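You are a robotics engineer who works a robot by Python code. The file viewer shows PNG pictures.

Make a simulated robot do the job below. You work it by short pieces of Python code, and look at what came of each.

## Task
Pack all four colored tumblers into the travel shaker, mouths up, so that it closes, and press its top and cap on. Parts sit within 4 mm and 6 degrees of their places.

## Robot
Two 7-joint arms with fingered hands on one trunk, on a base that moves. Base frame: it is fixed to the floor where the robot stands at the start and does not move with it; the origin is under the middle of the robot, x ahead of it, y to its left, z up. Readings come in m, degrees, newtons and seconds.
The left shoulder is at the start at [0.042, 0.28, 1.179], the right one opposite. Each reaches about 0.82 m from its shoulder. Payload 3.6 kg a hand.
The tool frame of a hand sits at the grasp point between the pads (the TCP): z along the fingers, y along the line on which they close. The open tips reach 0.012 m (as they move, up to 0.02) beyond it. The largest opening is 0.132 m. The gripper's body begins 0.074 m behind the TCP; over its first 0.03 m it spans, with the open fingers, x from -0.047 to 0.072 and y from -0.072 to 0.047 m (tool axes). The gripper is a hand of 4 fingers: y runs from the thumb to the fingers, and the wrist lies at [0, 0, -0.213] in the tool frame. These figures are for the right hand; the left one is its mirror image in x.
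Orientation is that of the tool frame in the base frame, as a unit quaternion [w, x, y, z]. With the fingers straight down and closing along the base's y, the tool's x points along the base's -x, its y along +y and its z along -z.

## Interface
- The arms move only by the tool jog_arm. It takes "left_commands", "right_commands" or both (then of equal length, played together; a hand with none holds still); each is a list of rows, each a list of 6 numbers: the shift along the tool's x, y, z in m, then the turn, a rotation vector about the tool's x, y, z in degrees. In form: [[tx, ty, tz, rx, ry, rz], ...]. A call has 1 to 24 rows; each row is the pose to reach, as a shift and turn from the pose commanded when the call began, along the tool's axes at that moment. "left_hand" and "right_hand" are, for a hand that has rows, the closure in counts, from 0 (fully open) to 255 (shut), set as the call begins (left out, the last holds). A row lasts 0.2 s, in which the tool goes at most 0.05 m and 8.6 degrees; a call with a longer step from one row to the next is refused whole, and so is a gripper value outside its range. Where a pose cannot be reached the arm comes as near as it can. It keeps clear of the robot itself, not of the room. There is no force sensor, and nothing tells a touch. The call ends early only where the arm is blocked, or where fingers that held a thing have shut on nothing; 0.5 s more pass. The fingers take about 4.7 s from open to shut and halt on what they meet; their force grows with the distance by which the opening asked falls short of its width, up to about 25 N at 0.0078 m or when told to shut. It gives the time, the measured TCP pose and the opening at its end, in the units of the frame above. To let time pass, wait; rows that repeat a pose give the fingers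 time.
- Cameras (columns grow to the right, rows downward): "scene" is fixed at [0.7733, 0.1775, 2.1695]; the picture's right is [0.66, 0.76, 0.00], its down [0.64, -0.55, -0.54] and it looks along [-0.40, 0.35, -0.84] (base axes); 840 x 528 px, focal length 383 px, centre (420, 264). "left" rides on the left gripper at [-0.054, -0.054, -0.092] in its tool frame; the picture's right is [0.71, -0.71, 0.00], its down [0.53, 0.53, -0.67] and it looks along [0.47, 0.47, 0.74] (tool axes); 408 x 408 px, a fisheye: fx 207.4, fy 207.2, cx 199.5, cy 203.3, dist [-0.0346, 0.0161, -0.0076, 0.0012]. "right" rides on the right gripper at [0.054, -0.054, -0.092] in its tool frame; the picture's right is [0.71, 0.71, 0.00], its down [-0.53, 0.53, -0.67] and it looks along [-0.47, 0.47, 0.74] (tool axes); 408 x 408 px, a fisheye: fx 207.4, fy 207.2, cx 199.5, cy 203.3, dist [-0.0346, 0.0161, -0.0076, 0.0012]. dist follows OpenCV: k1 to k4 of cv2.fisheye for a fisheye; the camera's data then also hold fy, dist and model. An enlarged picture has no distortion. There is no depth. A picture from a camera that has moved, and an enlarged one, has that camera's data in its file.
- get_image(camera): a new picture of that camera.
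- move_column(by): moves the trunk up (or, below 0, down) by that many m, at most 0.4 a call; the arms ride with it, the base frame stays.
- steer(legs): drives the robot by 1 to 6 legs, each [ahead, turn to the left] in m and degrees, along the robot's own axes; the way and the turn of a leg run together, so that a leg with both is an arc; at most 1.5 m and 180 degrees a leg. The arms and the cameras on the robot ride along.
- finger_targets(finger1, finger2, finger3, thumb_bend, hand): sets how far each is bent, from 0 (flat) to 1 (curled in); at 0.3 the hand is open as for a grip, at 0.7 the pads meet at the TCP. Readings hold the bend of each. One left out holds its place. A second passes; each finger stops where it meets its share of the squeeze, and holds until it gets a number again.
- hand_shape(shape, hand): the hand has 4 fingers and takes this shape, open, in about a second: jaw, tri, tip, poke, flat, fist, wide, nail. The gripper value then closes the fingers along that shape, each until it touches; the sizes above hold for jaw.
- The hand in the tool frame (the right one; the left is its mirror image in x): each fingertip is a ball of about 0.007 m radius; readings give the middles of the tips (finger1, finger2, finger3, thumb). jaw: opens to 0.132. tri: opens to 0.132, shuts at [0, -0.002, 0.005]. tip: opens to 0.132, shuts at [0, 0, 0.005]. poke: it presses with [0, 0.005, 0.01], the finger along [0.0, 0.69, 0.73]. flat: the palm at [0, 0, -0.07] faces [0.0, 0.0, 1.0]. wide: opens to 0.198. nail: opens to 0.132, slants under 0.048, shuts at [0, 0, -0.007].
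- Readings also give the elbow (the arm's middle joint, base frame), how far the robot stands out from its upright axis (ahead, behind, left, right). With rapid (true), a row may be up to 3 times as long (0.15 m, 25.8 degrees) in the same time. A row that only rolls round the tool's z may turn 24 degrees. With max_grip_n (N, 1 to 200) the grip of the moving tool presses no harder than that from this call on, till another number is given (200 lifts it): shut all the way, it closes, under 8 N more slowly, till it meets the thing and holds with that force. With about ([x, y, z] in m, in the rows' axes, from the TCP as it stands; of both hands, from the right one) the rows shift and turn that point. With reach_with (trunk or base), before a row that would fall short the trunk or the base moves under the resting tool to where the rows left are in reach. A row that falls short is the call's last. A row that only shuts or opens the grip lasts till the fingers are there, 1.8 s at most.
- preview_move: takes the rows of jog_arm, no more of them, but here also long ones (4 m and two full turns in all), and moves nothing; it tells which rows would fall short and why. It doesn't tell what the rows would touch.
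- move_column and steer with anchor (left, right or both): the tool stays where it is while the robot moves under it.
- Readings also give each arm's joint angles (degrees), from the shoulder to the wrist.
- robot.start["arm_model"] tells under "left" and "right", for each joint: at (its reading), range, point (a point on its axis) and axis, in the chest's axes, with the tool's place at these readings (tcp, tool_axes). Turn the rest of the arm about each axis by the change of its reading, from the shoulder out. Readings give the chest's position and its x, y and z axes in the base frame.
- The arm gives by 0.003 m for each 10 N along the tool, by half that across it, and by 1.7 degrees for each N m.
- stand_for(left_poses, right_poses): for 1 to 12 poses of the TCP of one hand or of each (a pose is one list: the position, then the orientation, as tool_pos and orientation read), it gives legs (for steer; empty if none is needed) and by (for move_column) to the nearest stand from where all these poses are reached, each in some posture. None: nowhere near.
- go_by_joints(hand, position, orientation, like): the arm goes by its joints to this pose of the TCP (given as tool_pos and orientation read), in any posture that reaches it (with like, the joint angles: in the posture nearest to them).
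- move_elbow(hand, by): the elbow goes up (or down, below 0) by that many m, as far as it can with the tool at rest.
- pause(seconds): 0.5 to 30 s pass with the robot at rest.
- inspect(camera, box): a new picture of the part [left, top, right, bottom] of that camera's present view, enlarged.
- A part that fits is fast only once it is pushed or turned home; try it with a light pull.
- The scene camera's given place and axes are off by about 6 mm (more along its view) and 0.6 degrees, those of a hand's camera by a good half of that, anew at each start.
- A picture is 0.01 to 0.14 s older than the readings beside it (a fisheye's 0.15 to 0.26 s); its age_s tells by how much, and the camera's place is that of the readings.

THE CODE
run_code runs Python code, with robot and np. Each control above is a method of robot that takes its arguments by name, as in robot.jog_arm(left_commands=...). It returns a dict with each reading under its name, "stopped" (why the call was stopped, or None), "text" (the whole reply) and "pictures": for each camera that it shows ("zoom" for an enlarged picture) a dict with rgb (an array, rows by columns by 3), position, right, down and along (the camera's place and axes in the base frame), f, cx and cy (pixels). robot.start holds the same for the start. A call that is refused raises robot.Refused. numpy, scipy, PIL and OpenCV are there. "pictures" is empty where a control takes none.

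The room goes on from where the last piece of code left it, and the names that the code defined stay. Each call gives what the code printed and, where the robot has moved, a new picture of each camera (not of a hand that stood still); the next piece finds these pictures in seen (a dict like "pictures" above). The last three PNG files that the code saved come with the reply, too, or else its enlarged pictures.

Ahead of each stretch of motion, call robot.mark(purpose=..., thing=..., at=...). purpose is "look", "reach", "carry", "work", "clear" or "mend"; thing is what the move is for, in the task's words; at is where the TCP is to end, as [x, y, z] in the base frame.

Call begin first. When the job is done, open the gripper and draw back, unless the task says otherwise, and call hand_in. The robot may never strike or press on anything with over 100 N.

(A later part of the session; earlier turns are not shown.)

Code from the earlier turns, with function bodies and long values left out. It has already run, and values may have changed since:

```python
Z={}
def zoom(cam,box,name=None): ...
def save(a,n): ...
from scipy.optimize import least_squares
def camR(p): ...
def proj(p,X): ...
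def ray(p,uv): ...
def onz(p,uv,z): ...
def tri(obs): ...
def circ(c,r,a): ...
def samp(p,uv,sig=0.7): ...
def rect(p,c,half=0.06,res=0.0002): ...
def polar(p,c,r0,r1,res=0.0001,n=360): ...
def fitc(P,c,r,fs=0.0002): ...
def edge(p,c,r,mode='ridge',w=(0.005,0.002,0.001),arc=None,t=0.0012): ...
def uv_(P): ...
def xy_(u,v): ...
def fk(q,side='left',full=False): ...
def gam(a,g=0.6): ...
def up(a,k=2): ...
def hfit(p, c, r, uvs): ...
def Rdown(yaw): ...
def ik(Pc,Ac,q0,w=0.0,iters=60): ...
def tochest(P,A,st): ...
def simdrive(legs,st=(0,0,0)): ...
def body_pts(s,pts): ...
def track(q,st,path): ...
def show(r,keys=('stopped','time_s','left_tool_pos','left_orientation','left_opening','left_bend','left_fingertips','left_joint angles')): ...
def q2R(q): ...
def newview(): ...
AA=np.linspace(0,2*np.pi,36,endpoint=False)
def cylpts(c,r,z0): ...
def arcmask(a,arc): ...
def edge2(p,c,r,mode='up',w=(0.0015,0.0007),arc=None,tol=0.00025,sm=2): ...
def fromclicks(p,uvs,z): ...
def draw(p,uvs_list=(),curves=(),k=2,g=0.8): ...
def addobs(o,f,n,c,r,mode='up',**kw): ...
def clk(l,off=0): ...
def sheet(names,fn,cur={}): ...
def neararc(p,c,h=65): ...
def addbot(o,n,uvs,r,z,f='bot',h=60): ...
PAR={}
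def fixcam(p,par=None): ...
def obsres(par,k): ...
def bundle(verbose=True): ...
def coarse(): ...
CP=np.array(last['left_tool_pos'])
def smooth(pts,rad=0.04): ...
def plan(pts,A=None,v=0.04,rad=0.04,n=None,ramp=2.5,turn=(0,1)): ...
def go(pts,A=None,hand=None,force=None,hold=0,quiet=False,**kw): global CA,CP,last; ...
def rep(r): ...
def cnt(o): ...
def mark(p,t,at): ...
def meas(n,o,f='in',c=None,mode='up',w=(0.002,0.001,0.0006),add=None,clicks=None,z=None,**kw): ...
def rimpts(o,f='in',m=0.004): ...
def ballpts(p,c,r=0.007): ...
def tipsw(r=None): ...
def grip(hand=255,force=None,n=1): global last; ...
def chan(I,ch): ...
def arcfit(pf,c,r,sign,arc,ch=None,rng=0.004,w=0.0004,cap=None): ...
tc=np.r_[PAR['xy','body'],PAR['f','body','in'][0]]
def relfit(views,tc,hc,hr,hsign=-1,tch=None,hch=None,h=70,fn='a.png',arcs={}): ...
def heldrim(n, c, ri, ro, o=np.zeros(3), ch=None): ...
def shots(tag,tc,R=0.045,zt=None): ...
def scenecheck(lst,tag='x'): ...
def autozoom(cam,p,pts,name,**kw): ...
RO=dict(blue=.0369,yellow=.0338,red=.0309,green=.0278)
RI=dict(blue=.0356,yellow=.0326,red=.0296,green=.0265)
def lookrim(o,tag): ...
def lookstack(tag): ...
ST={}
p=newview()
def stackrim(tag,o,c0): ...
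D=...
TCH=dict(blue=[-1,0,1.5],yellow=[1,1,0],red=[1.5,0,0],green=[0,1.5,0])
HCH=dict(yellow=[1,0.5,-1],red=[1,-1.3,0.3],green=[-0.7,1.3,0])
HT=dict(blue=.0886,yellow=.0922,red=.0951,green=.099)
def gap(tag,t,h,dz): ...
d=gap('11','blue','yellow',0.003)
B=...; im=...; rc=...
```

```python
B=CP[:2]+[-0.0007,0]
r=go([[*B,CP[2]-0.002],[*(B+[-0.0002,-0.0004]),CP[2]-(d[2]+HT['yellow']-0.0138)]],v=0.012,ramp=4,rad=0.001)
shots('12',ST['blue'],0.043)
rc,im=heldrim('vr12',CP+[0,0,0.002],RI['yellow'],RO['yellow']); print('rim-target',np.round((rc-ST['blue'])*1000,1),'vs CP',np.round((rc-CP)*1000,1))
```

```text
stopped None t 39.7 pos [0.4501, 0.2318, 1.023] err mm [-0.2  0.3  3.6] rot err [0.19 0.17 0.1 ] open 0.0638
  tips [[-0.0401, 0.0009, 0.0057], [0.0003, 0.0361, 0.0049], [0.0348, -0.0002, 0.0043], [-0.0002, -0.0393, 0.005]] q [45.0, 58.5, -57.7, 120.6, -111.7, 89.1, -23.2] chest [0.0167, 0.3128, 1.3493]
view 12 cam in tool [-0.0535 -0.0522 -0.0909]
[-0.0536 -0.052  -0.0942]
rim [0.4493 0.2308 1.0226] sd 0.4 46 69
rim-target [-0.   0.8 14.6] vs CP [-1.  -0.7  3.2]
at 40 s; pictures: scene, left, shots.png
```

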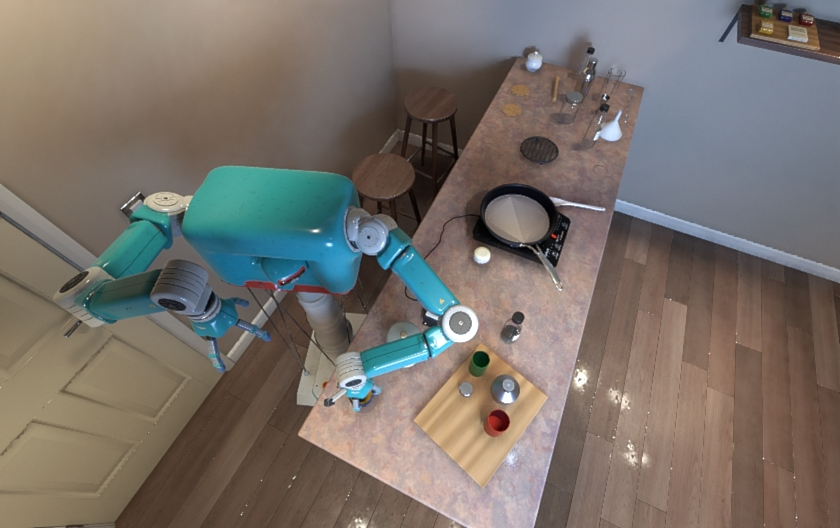

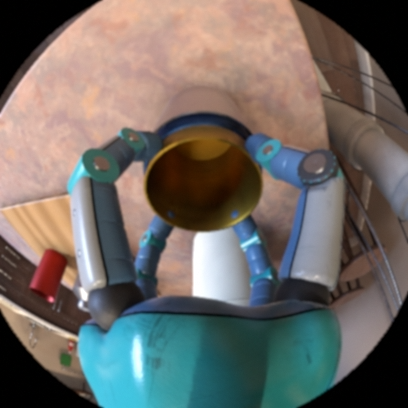

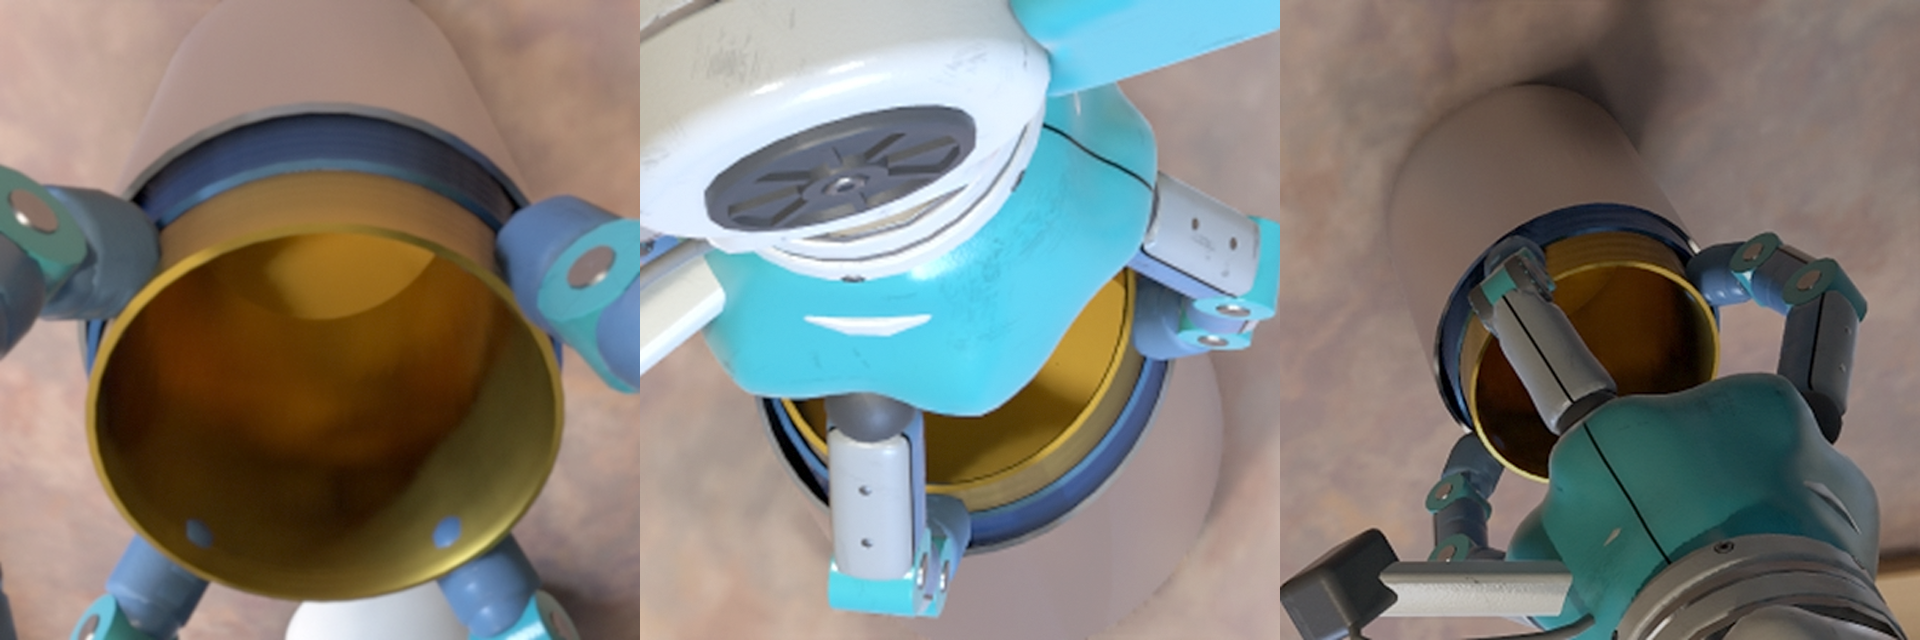

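```python
mark('clear','yellow tumbler',CP)
r=grip(cnt(0.082))
e=scenecheck((('red','in','up'),))['red']
assert e['frac']>0.8 and np.linalg.norm(e['c'][:2]-PAR['xy','red'])<0.002
y=PAR['xy','red']+[-0.0007,0]; zy=PAR['f','red','in'][0]
mark('reach','red tumbler',[*y,zy-0.002])
r=go([[*CP[:2],1.075],[*y,1.08],[*y,zy+0.026]],v=0.042,rad=[(0.03,0.05),(0.06,0.028)],ramp=3)
rc=lookrim('red','13'); lookstack('13'); ST['yellow']=stackrim('13','yellow',ST['blue']+[0,0,0.008])
```

```text
stopped None t 40.8 pos [0.4499, 0.2321, 1.0194] err mm [-0.4  0.6  0. ] rot err [0.15 0.06 0.1 ] open 0.0805
  tips [[-0.0475, 0.0002, 0.0055], [0.0001, 0.0465, 0.0055], [0.0467, 0.0001, 0.0051], [-0.0004, -0.0472, 0.0047]] q [44.9, 58.4, -57.9, 120.7, -112.1, 89.0, -23.0] chest [0.017, 0.3127, 1.3493]
sx_red red in [0.7695 0.4807 1.0202] 0.02961 d [-0. -0.] 1.0 0.06
stopped None t 44.2 pos [0.7672, 0.4813, 1.0482] err mm [-1.6  0.6  2. ] rot err [0.15 0.06 0.1 ] open 0.0806
  tips [[-0.0476, 0.0003, 0.0044], [0.0001, 0.0465, 0.0055], [0.0467, 0.0001, 0.0051], [-0.0004, -0.0472, 0.0047]] q [34.2, 83.0, -46.2, 66.4, -87.3, 76.3, -100.2] chest [0.017, 0.3128, 1.3493]
view 13 cam in tool [-0.0545 -0.0522 -0.0912]
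[-0.0533 -0.0529 -0.093 ]
rim [0.7702 0.4782 1.0183] sd 0.21 51 40
vs model [ 0.7 -2.5 -1.9] vs CP [  1.4  -2.5 -27.9]
yellow in stack [0.4489 0.2303 1.0138 0.0326] rel body [-1.1  1.3 15.2] 0.22 [180, 176]
at 44 s; pictures: scene, left, a.png, stack.png, sr.png
```

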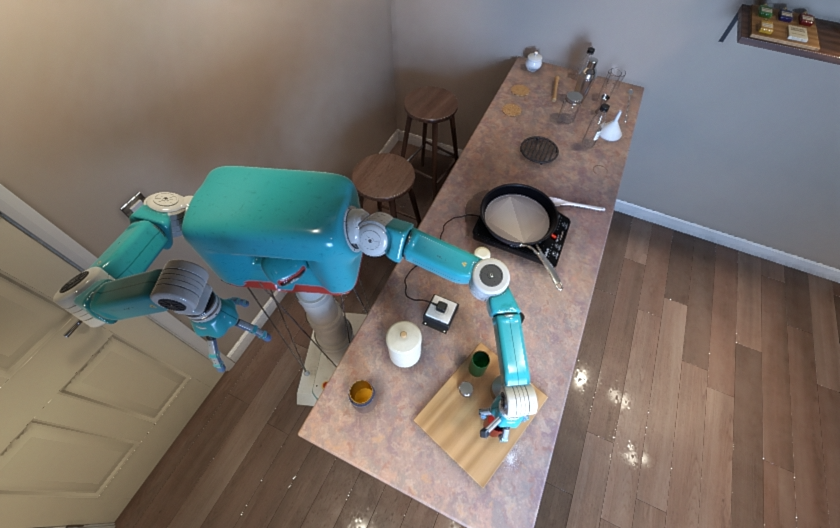

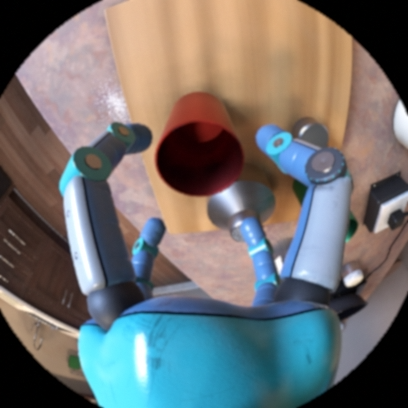

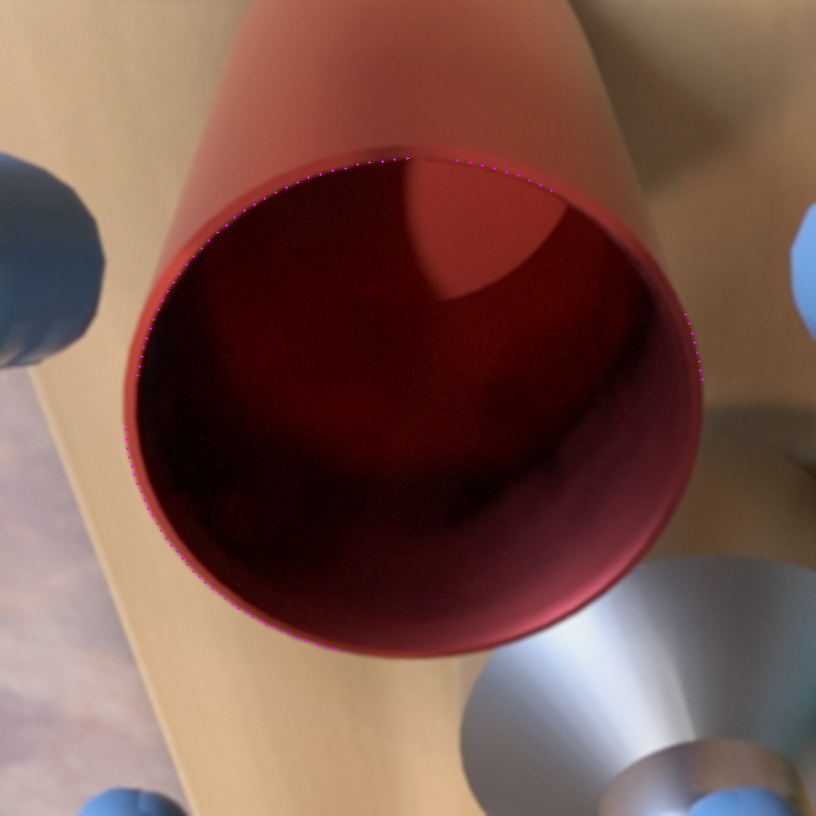

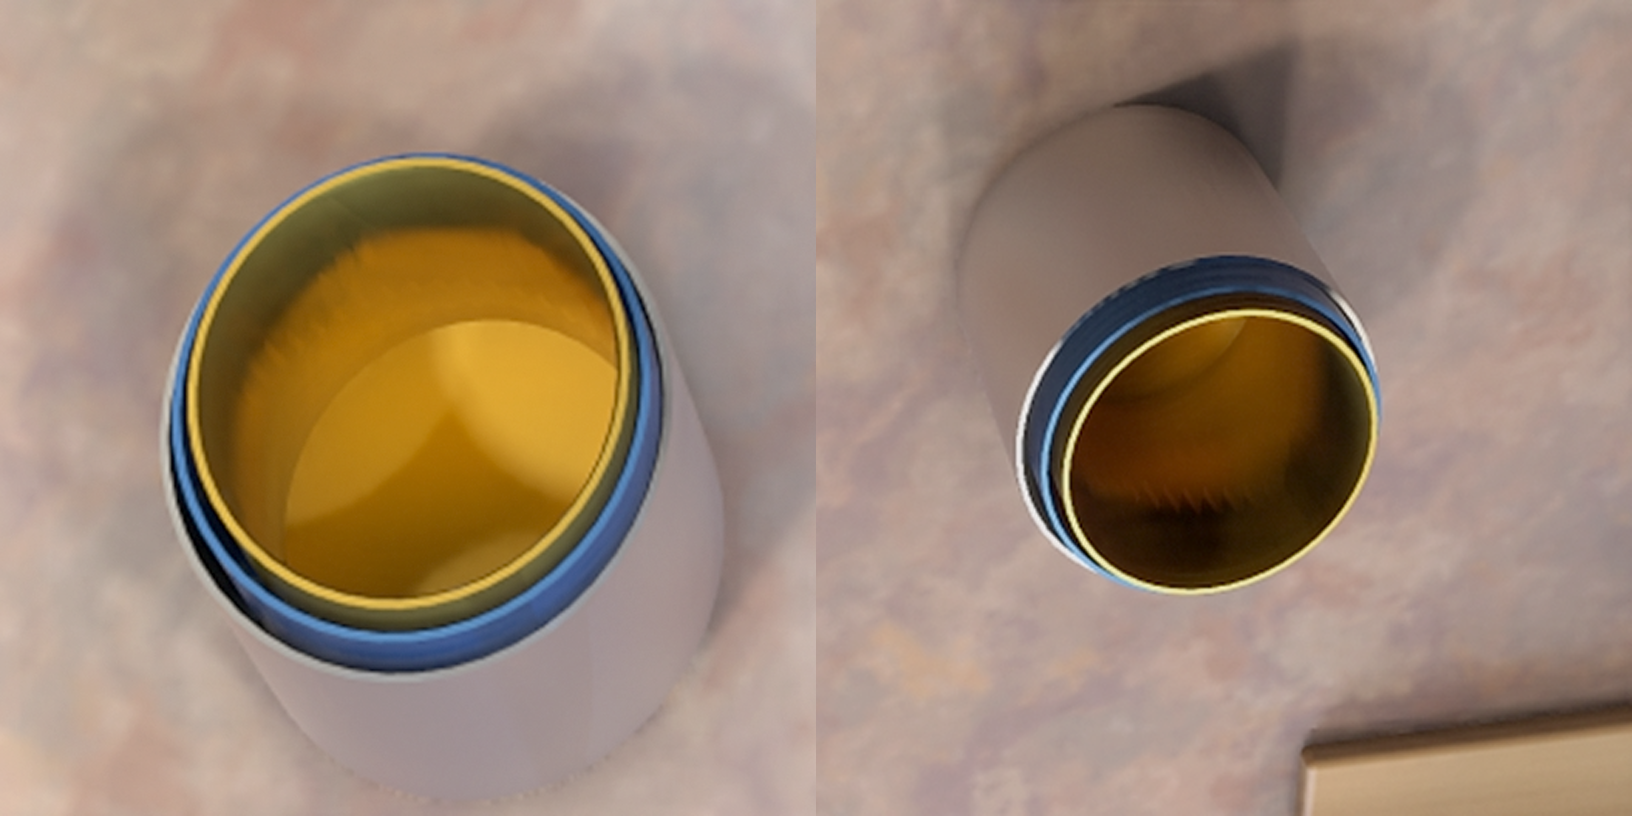

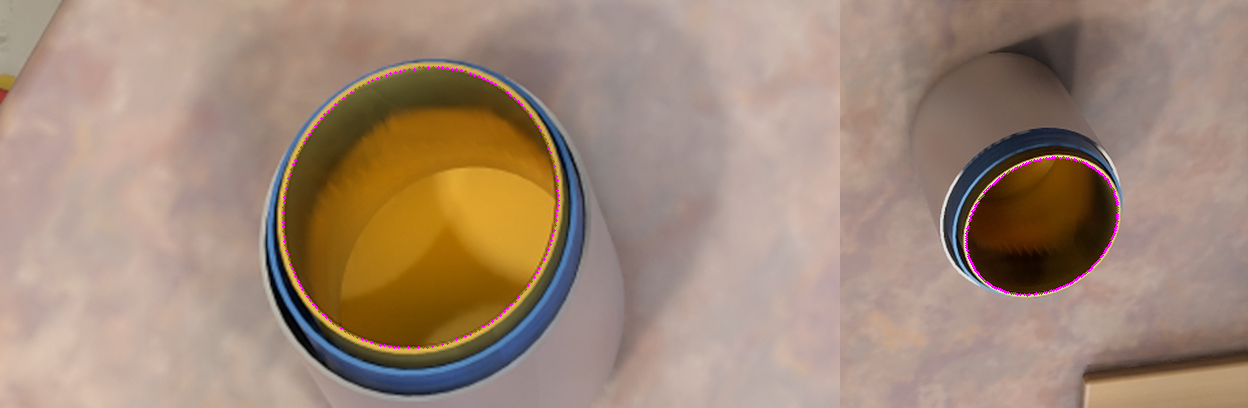

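```python
r=go([[*(rc[:2]+[0.0,0.0007]),rc[2]-0.0018]],v=0.014,ramp=1.5)
r=grip(255,10)
p=newview(); autozoom('left',p,circ(CP,0.042,AA),'vr14'); rc,im=heldrim('vr14',CP+[0,0,0.002],RI['red'],RO['red']); ho=rc-CP; print(np.round(ho*1000,1)); save(im,'held.png')
assert 0.054<r['left_opening']<0.063 and abs(ho[2]-0.002)<0.002
B=ST['yellow'][:2]+[0.001,0.0008]-ho[:2]; zh=ST['yellow'][2]+HT['red']+0.010-0.0035
mark('carry','red tumbler',[*B,1.025])
r=go([[*CP[:2],1.11],[*B,1.155],[*B,zh]],v=0.04,rad=[(0.06,0.08),(0.05,0.02)],ramp=4)
d=gap('15','yellow','red',0.010)
```

```text
stopped None t 45.3 pos [0.7683, 0.4788, 1.019] err mm [-1.9 -0.1  2.5] rot err [0.15 0.06 0.1 ] open 0.0806
  tips [[-0.0476, 0.0003, 0.0044], [0.0001, 0.0465, 0.0055], [0.0467, 0.0001, 0.0051], [-0.0004, -0.0472, 0.0047]] q [33.7, 79.5, -47.2, 62.9, -88.7, 73.9, -101.4] chest [0.017, 0.3129, 1.3493]
stopped None t 46.9 pos [0.7683, 0.4788, 1.0186] err mm [-1.9 -0.1  2.1] rot err [0.15 0.06 0.1 ] open 0.0566
  tips [[-0.0361, 0.0, 0.0052], [-0.0003, 0.0351, 0.0049], [0.0335, 0.0002, 0.0045], [-0.0003, -0.0348, 0.0046]] q [33.6, 79.5, -47.2, 63.0, -88.7, 73.8, -101.4] chest [0.0171, 0.3128, 1.3493]
view 14 cam in tool [-0.0546 -0.0508 -0.0899]
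rim [0.7703 0.4809 1.0184] sd 0.19 64 65
[0.1 2.  2. ]
stopped None t 50.8 pos [0.4479, 0.2273, 1.1163] err mm [-1.9 -1.8  0.9] rot err [0.15 0.06 0.1 ] open 0.0567
  tips [[-0.0353, -0.0004, 0.0045], [-0.0003, 0.0351, 0.0049], [0.0335, 0.0002, 0.0045], [-0.0003, -0.0348, 0.0046]] q [55.2, 62.6, -52.3, 125.5, -97.8, 96.2, -19.1] chest [0.0171, 0.3126, 1.349]
view 15 cam in tool [-0.053  -0.0513 -0.091 ]
[-0.0534 -0.0539 -0.0917]
v15 target off [1.2 2.5 0. ] 68 0.05 held-target [-0.9 -2.4 10. ] 65 0.07
s15 target off [-0.   0.3  0. ] 67 0.04 held-target [-0.8 -2.6 10. ] 64 0.05
r15 target off [1.2 1.4 0. ] 53 0.09 held-target [-1.7 -2.4 10. ] 66 0.07
joint held-target mm [-1.09 -2.23  8.86] sd 0.15
rim [0.448  0.2282 1.1183] sd 0.23 53 75
rim-target [ -0.9  -2.1 104.5]
at 51 s; pictures: scene, left, held.png, shots.png, a.png
```

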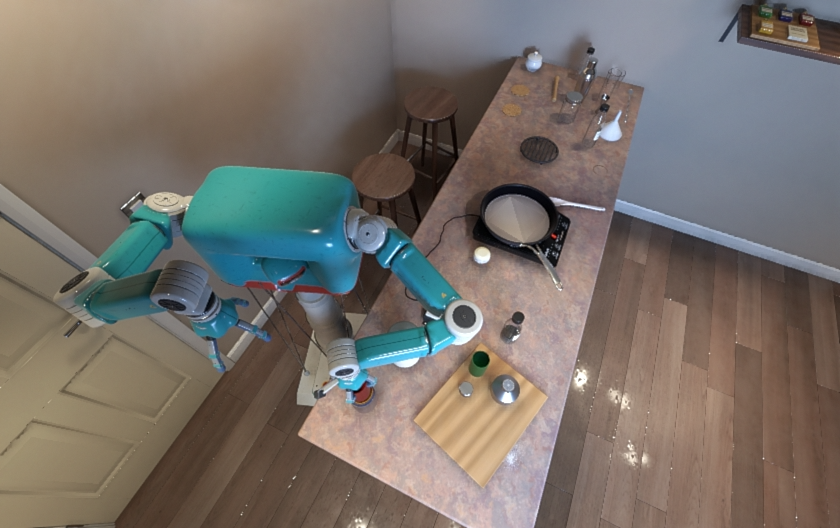

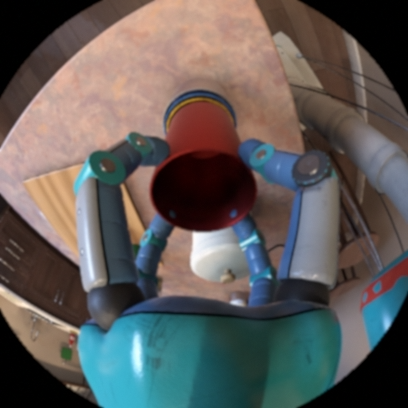

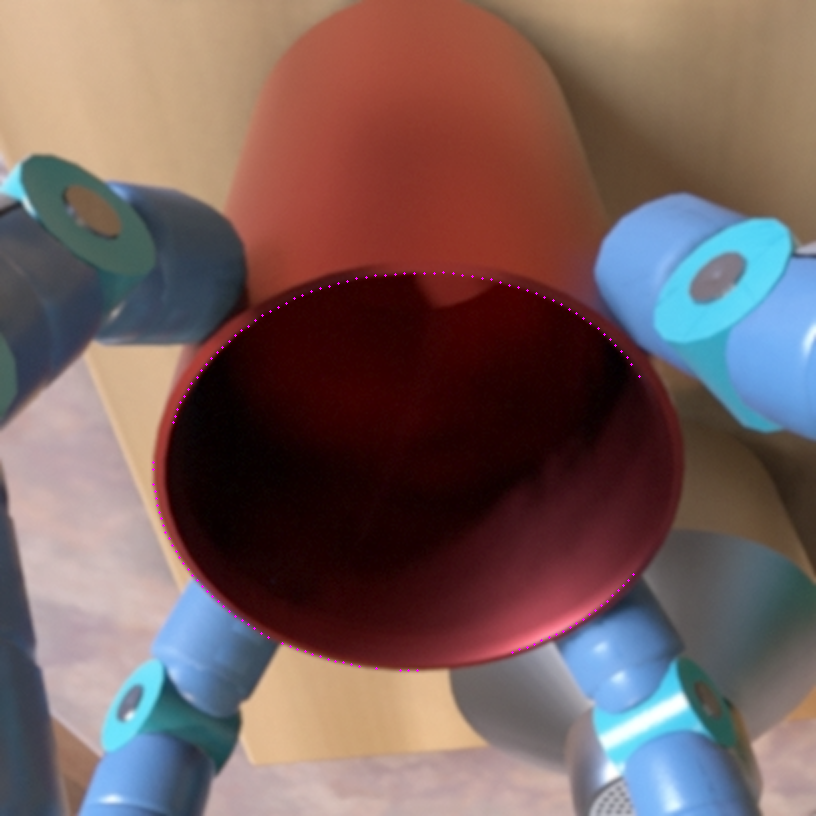

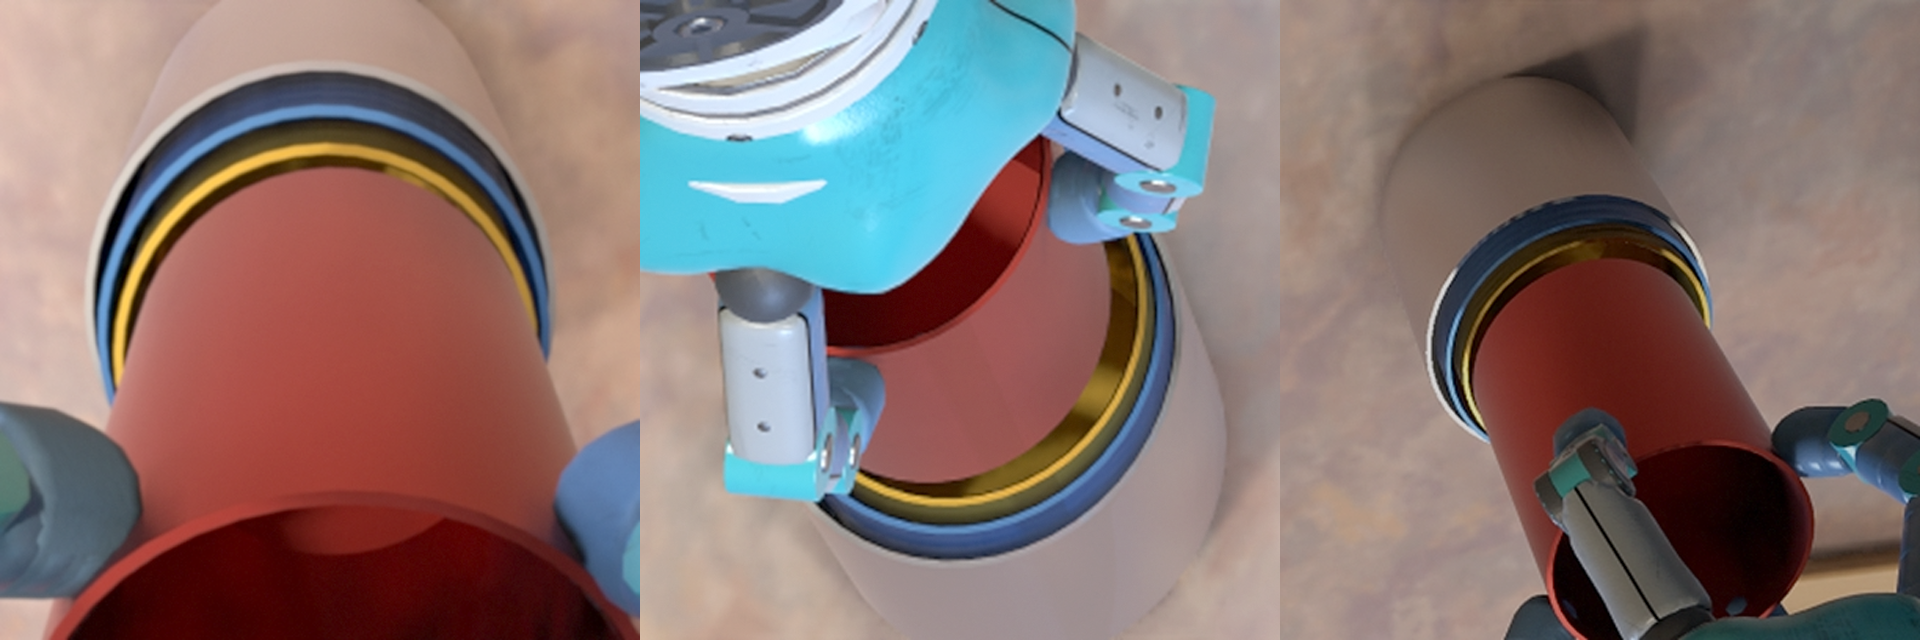

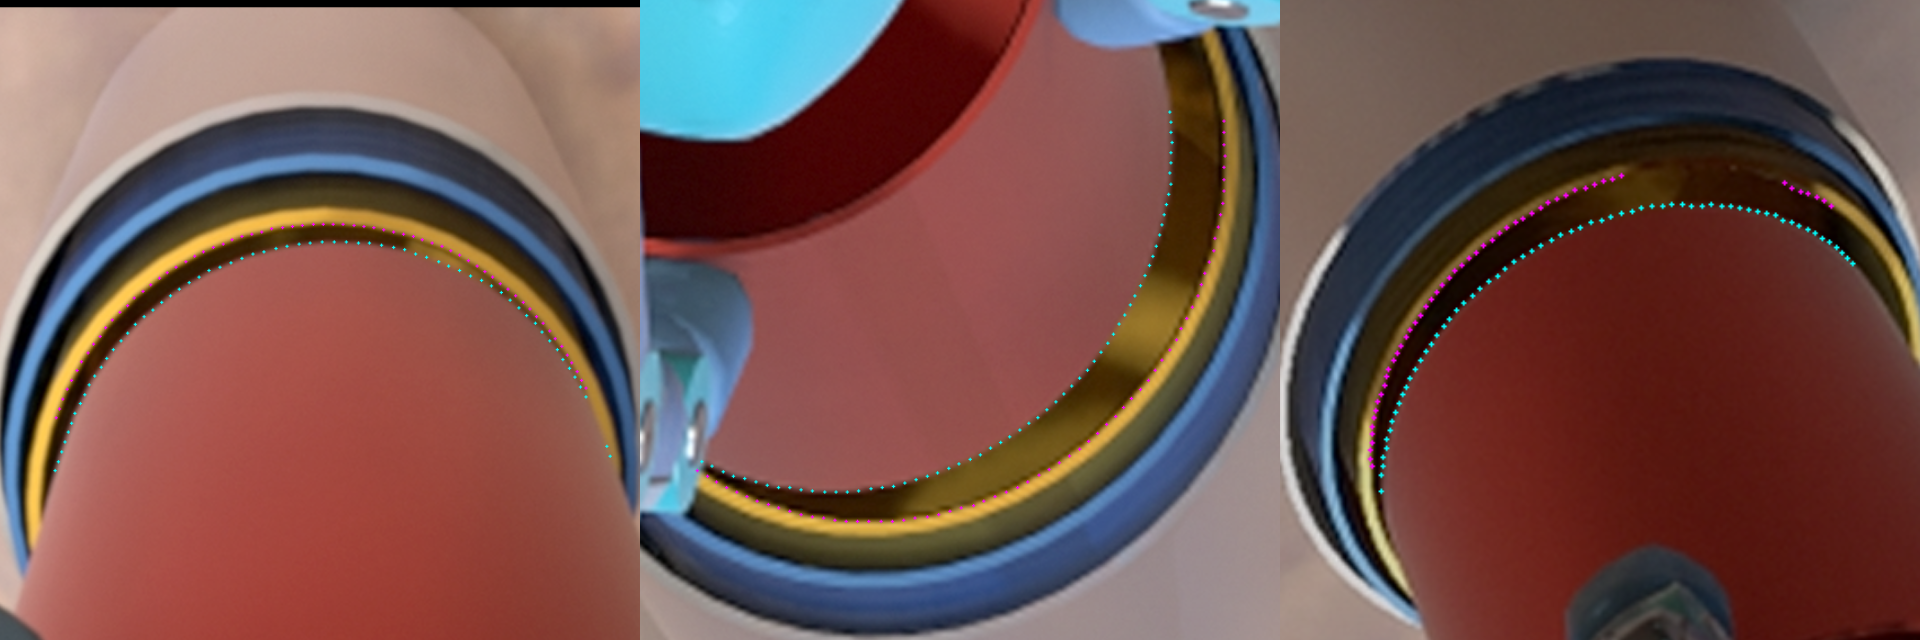

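```python
def insert(tag,t,h,d):
    B=CP[:2]-0.5*d[:2]
    r=go([[*B,CP[2]-0.002],[*B,CP[2]-(d[2]+HT[h]-0.0133)]],v=0.012,ramp=4,rad=0.001)
    shots(tag,ST[t],0.043)
    rc,im=heldrim('vr'+tag,CP+[0,0,0.002],RI[h],RO[h]); print('rim-target',np.round((rc-ST[t])*1000,1),'vs CP',np.round((rc-CP)*1000,1))
r=go([CP+[0.0003,0.0016,-0.0055]],n=2)
d=gap('16','yellow','red',0.003)
if np.hypot(*d[:2])<0.0011: insert('17','yellow','red',d)
```

```text
stopped None t 51.7 pos [0.4481, 0.2308, 1.1128] err mm [-2.   0.1  2.9] rot err [0.15 0.06 0.1 ] open 0.0567
  tips [[-0.0353, -0.0004, 0.0045], [-0.0003, 0.0351, 0.0049], [0.0335, 0.0002, 0.0045], [-0.0003, -0.0348, 0.0046]] q [54.5, 62.8, -52.6, 125.7, -98.5, 95.6, -19.4] chest [0.017, 0.3139, 1.3483]
view 16 cam in tool [-0.0546 -0.0532 -0.0902]
[-0.0535 -0.0546 -0.0929]
v16 target off [1.3 2.5 0. ] 70 0.04 held-target [-0.6 -0.5  3. ] 68 0.09
s16 target off [-0.   0.3  0. ] 64 0.04 held-target [-0.7 -0.4  3. ] 64 0.05
r16 target off [1.2 1.6 0. ] 48 0.07 held-target [-0.5 -0.3  3. ] 70 0.08
joint held-target mm [-0.64 -0.5   3.31] sd 0.1
rim [0.4483 0.2298 1.1128] sd 0.25 52 77
rim-target [-0.6 -0.5 99. ]
stopped None t 54.6 pos [0.4509, 0.2327, 1.0265] err mm [0.5 1.7 1.8] rot err [0.15 0.06 0.1 ] open 0.057
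  tips [[-0.035, -0.0001, 0.0052], [-0.0004, 0.0332, 0.006], [0.0335, 0.0002, 0.0045], [-0.0003, -0.0348, 0.0046]] q [46.8, 59.2, -59.1, 121.1, -110.7, 88.4, -22.4] chest [0.0168, 0.314, 1.3484]
view 17 cam in tool [-0.054  -0.0547 -0.0927]
[-0.0534 -0.0532 -0.0943]
rim [0.4496 0.2326 1.0282] sd 0.38 58 66
rim-target [ 0.7  2.3 14.4] vs CP [-0.9  1.7  3.5]
at 55 s; pictures: scene, left, a.png, shots.png
```

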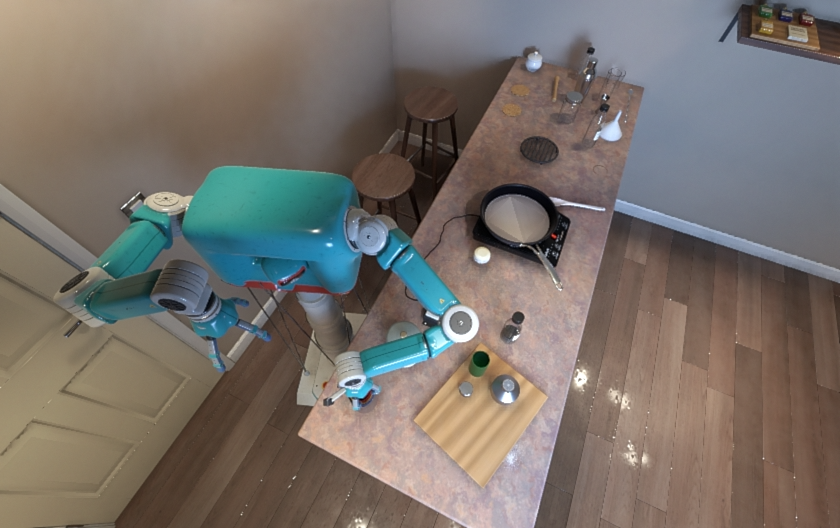

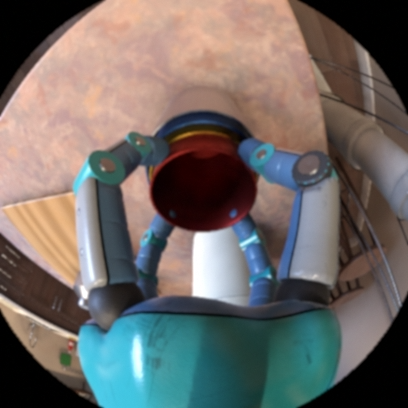

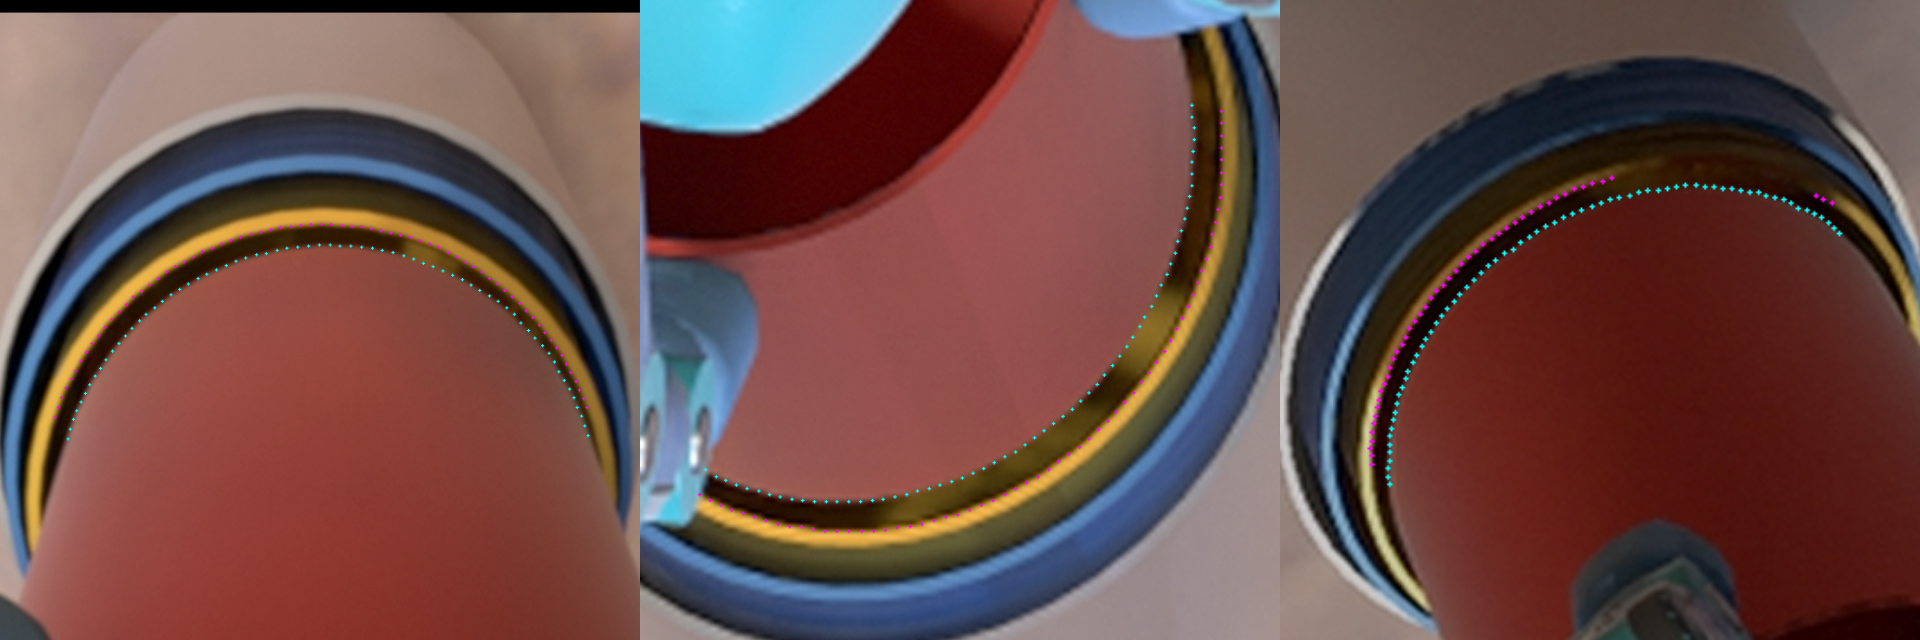

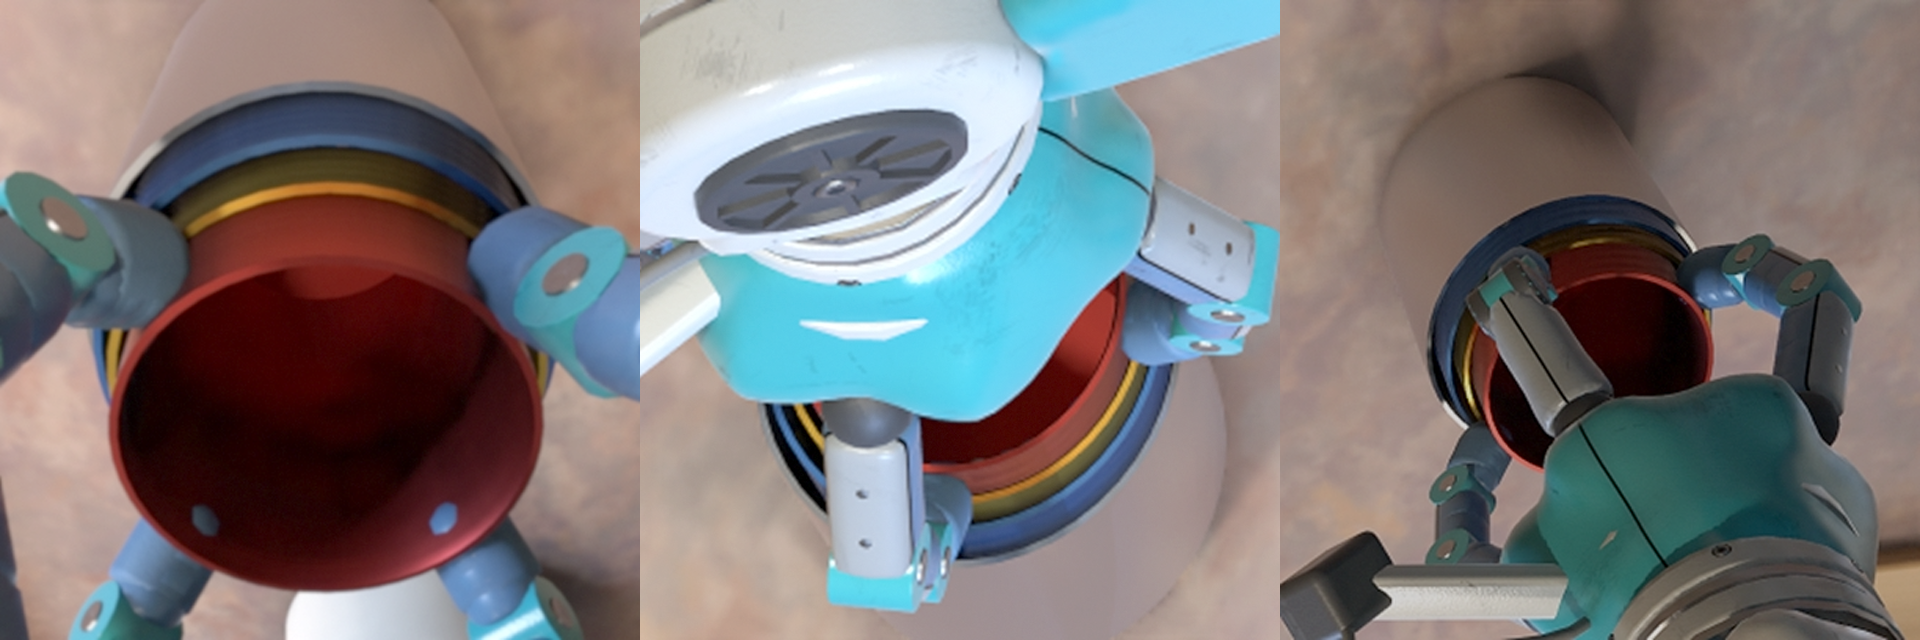

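```python
mark('clear','red tumbler',CP)
r=grip(cnt(0.076))
e=scenecheck((('green','in','up'),))['green']
assert e['frac']>0.8 and np.linalg.norm(e['c'][:2]-PAR['xy','green'])<0.002
y=PAR['xy','green']+[0.0005,0]; zy=PAR['f','green','in'][0]
mark('reach','green tumbler',[*y,zy-0.003])
pts=[[*CP[:2],1.08],[0.605,0.33,1.085],[*y,1.085],[*y,zy+0.025]]; kw=dict(v=0.042,rad=[(0.03,0.05),0.1,(0.06,0.028)],ramp=3)
pv=robot.preview_move(left_commands=plan(pts,**kw)[0])['text']; print(pv)
assert pv.startswith('every row')
r=go(pts,**kw)
rc=lookrim('green','18'); lookstack('18'); ST['red']=stackrim('18','red',ST['yellow']+[0,0,0.006])
```

```text
stopped None t 55.7 pos [0.4482, 0.2317, 1.0261] err mm [-2.2  0.7  1.4] rot err [0.15 0.06 0.1 ] open 0.0751
  tips [[-0.044, -0.001, 0.0052], [-0.0003, 0.0436, 0.0043], [0.044, -0.0003, 0.0047], [0.0005, -0.0455, 0.0051]] q [46.7, 59.2, -59.1, 121.1, -110.8, 88.3, -22.4] chest [0.0169, 0.3139, 1.3483]
sx_green green in [0.6118 0.5669 1.0241] 0.02655 d [ 0.  -0.1] 0.93 0.05
Traceback (most recent call last):
  File "code36", line 9, in <module>
    pv=robot.preview_move(left_commands=plan(pts,**kw)[0])['text']; print(pv)
                                        ~~~~^^^^^^^^^^
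  File "code16", line 13, in plan
    C=smooth([CP]+list(pts),rad); s=np.r_[0,np.cumsum(np.linalg.norm(np.diff(C,axis=0),axis=1))]; L=s[-1]
  File "code16", line 7, in smooth
    a,b,c=pts[i-1:i+2]; la,lc=np.linalg.norm(a-b),np.linalg.norm(c-b); rr=rad[i-1] if np.ndim(rad) else rad
                                                                                      ~~~~~~~^^^^^
ValueError: setting an array element with a sequence. The requested array has an inhomogeneous shape after 1 dimensions. The detected shape was (3,) + inhomogeneous part.
at 56 s; pictures: scene, left, 157_zoom.png
```

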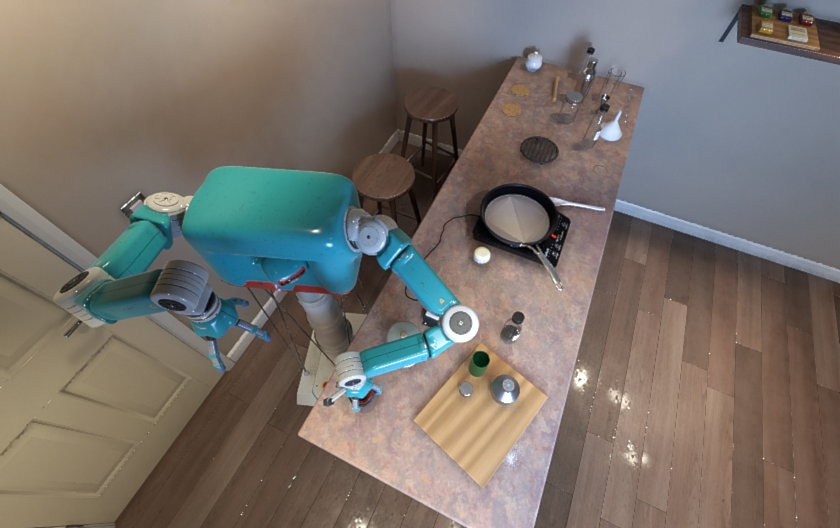

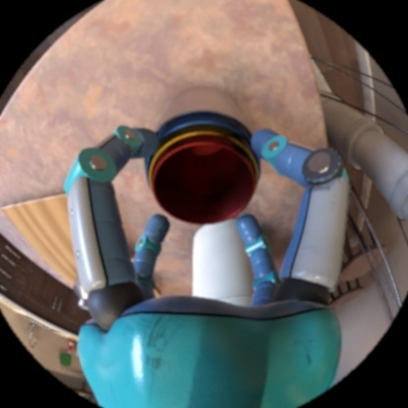

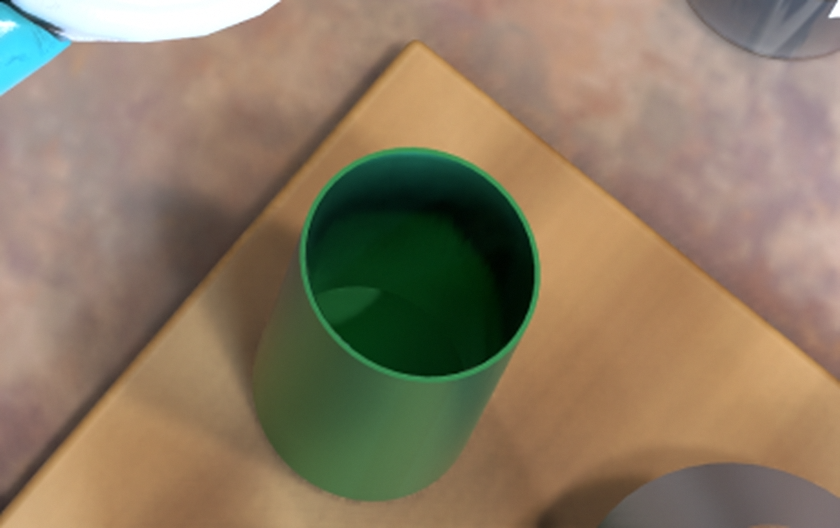

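```python
kw=dict(v=0.042,rad=[(0.03,0.05),(0.1,0.1),(0.06,0.028)],ramp=3)
pv=robot.preview_move(left_commands=plan(pts,**kw)[0])['text']; print(pv)
assert pv.startswith('every row')
r=go(pts,**kw)
rc=lookrim('green','18'); lookstack('18'); ST['red']=stackrim('18','red',ST['yellow']+[0,0,0.006])
```

```text
every row is in reach
left fingertips at the last pose, as now bent (base frame): [[0.642, 0.536, 1.045], [0.644, 0.598, 1.045], [0.581, 0.599, 1.045], [0.58, 0.536, 1.045]]
stopped None t 59.1 pos [0.6125, 0.5681, 1.0532] err mm [0.2 1.1 4.1] rot err [0.15 0.06 0.1 ] open 0.0756
  tips [[-0.044, -0.001, 0.0052], [0.0005, 0.0448, 0.0046], [0.044, -0.0003, 0.0047], [0.0005, -0.0455, 0.0051]] q [15.4, 117.1, -60.4, 110.3, -72.1, 42.5, -91.5] chest [0.0166, 0.3142, 1.3484]
view 18 cam in tool [-0.0542 -0.0541 -0.0902]
[-0.0539 -0.0532 -0.0941]
rim [0.6113 0.5668 1.02  ] sd 0.29 52 62
vs model [-0.4 -0.2 -4.1] vs CP [ -0.9  -0.2 -29.1]
red in stack [0.4493 0.2309 1.0198 0.0296] rel body [-0.7  1.9 21.3] 0.27 [180, 177]
at 59 s; pictures: scene, left, a.png, stack.png, sr.png
```

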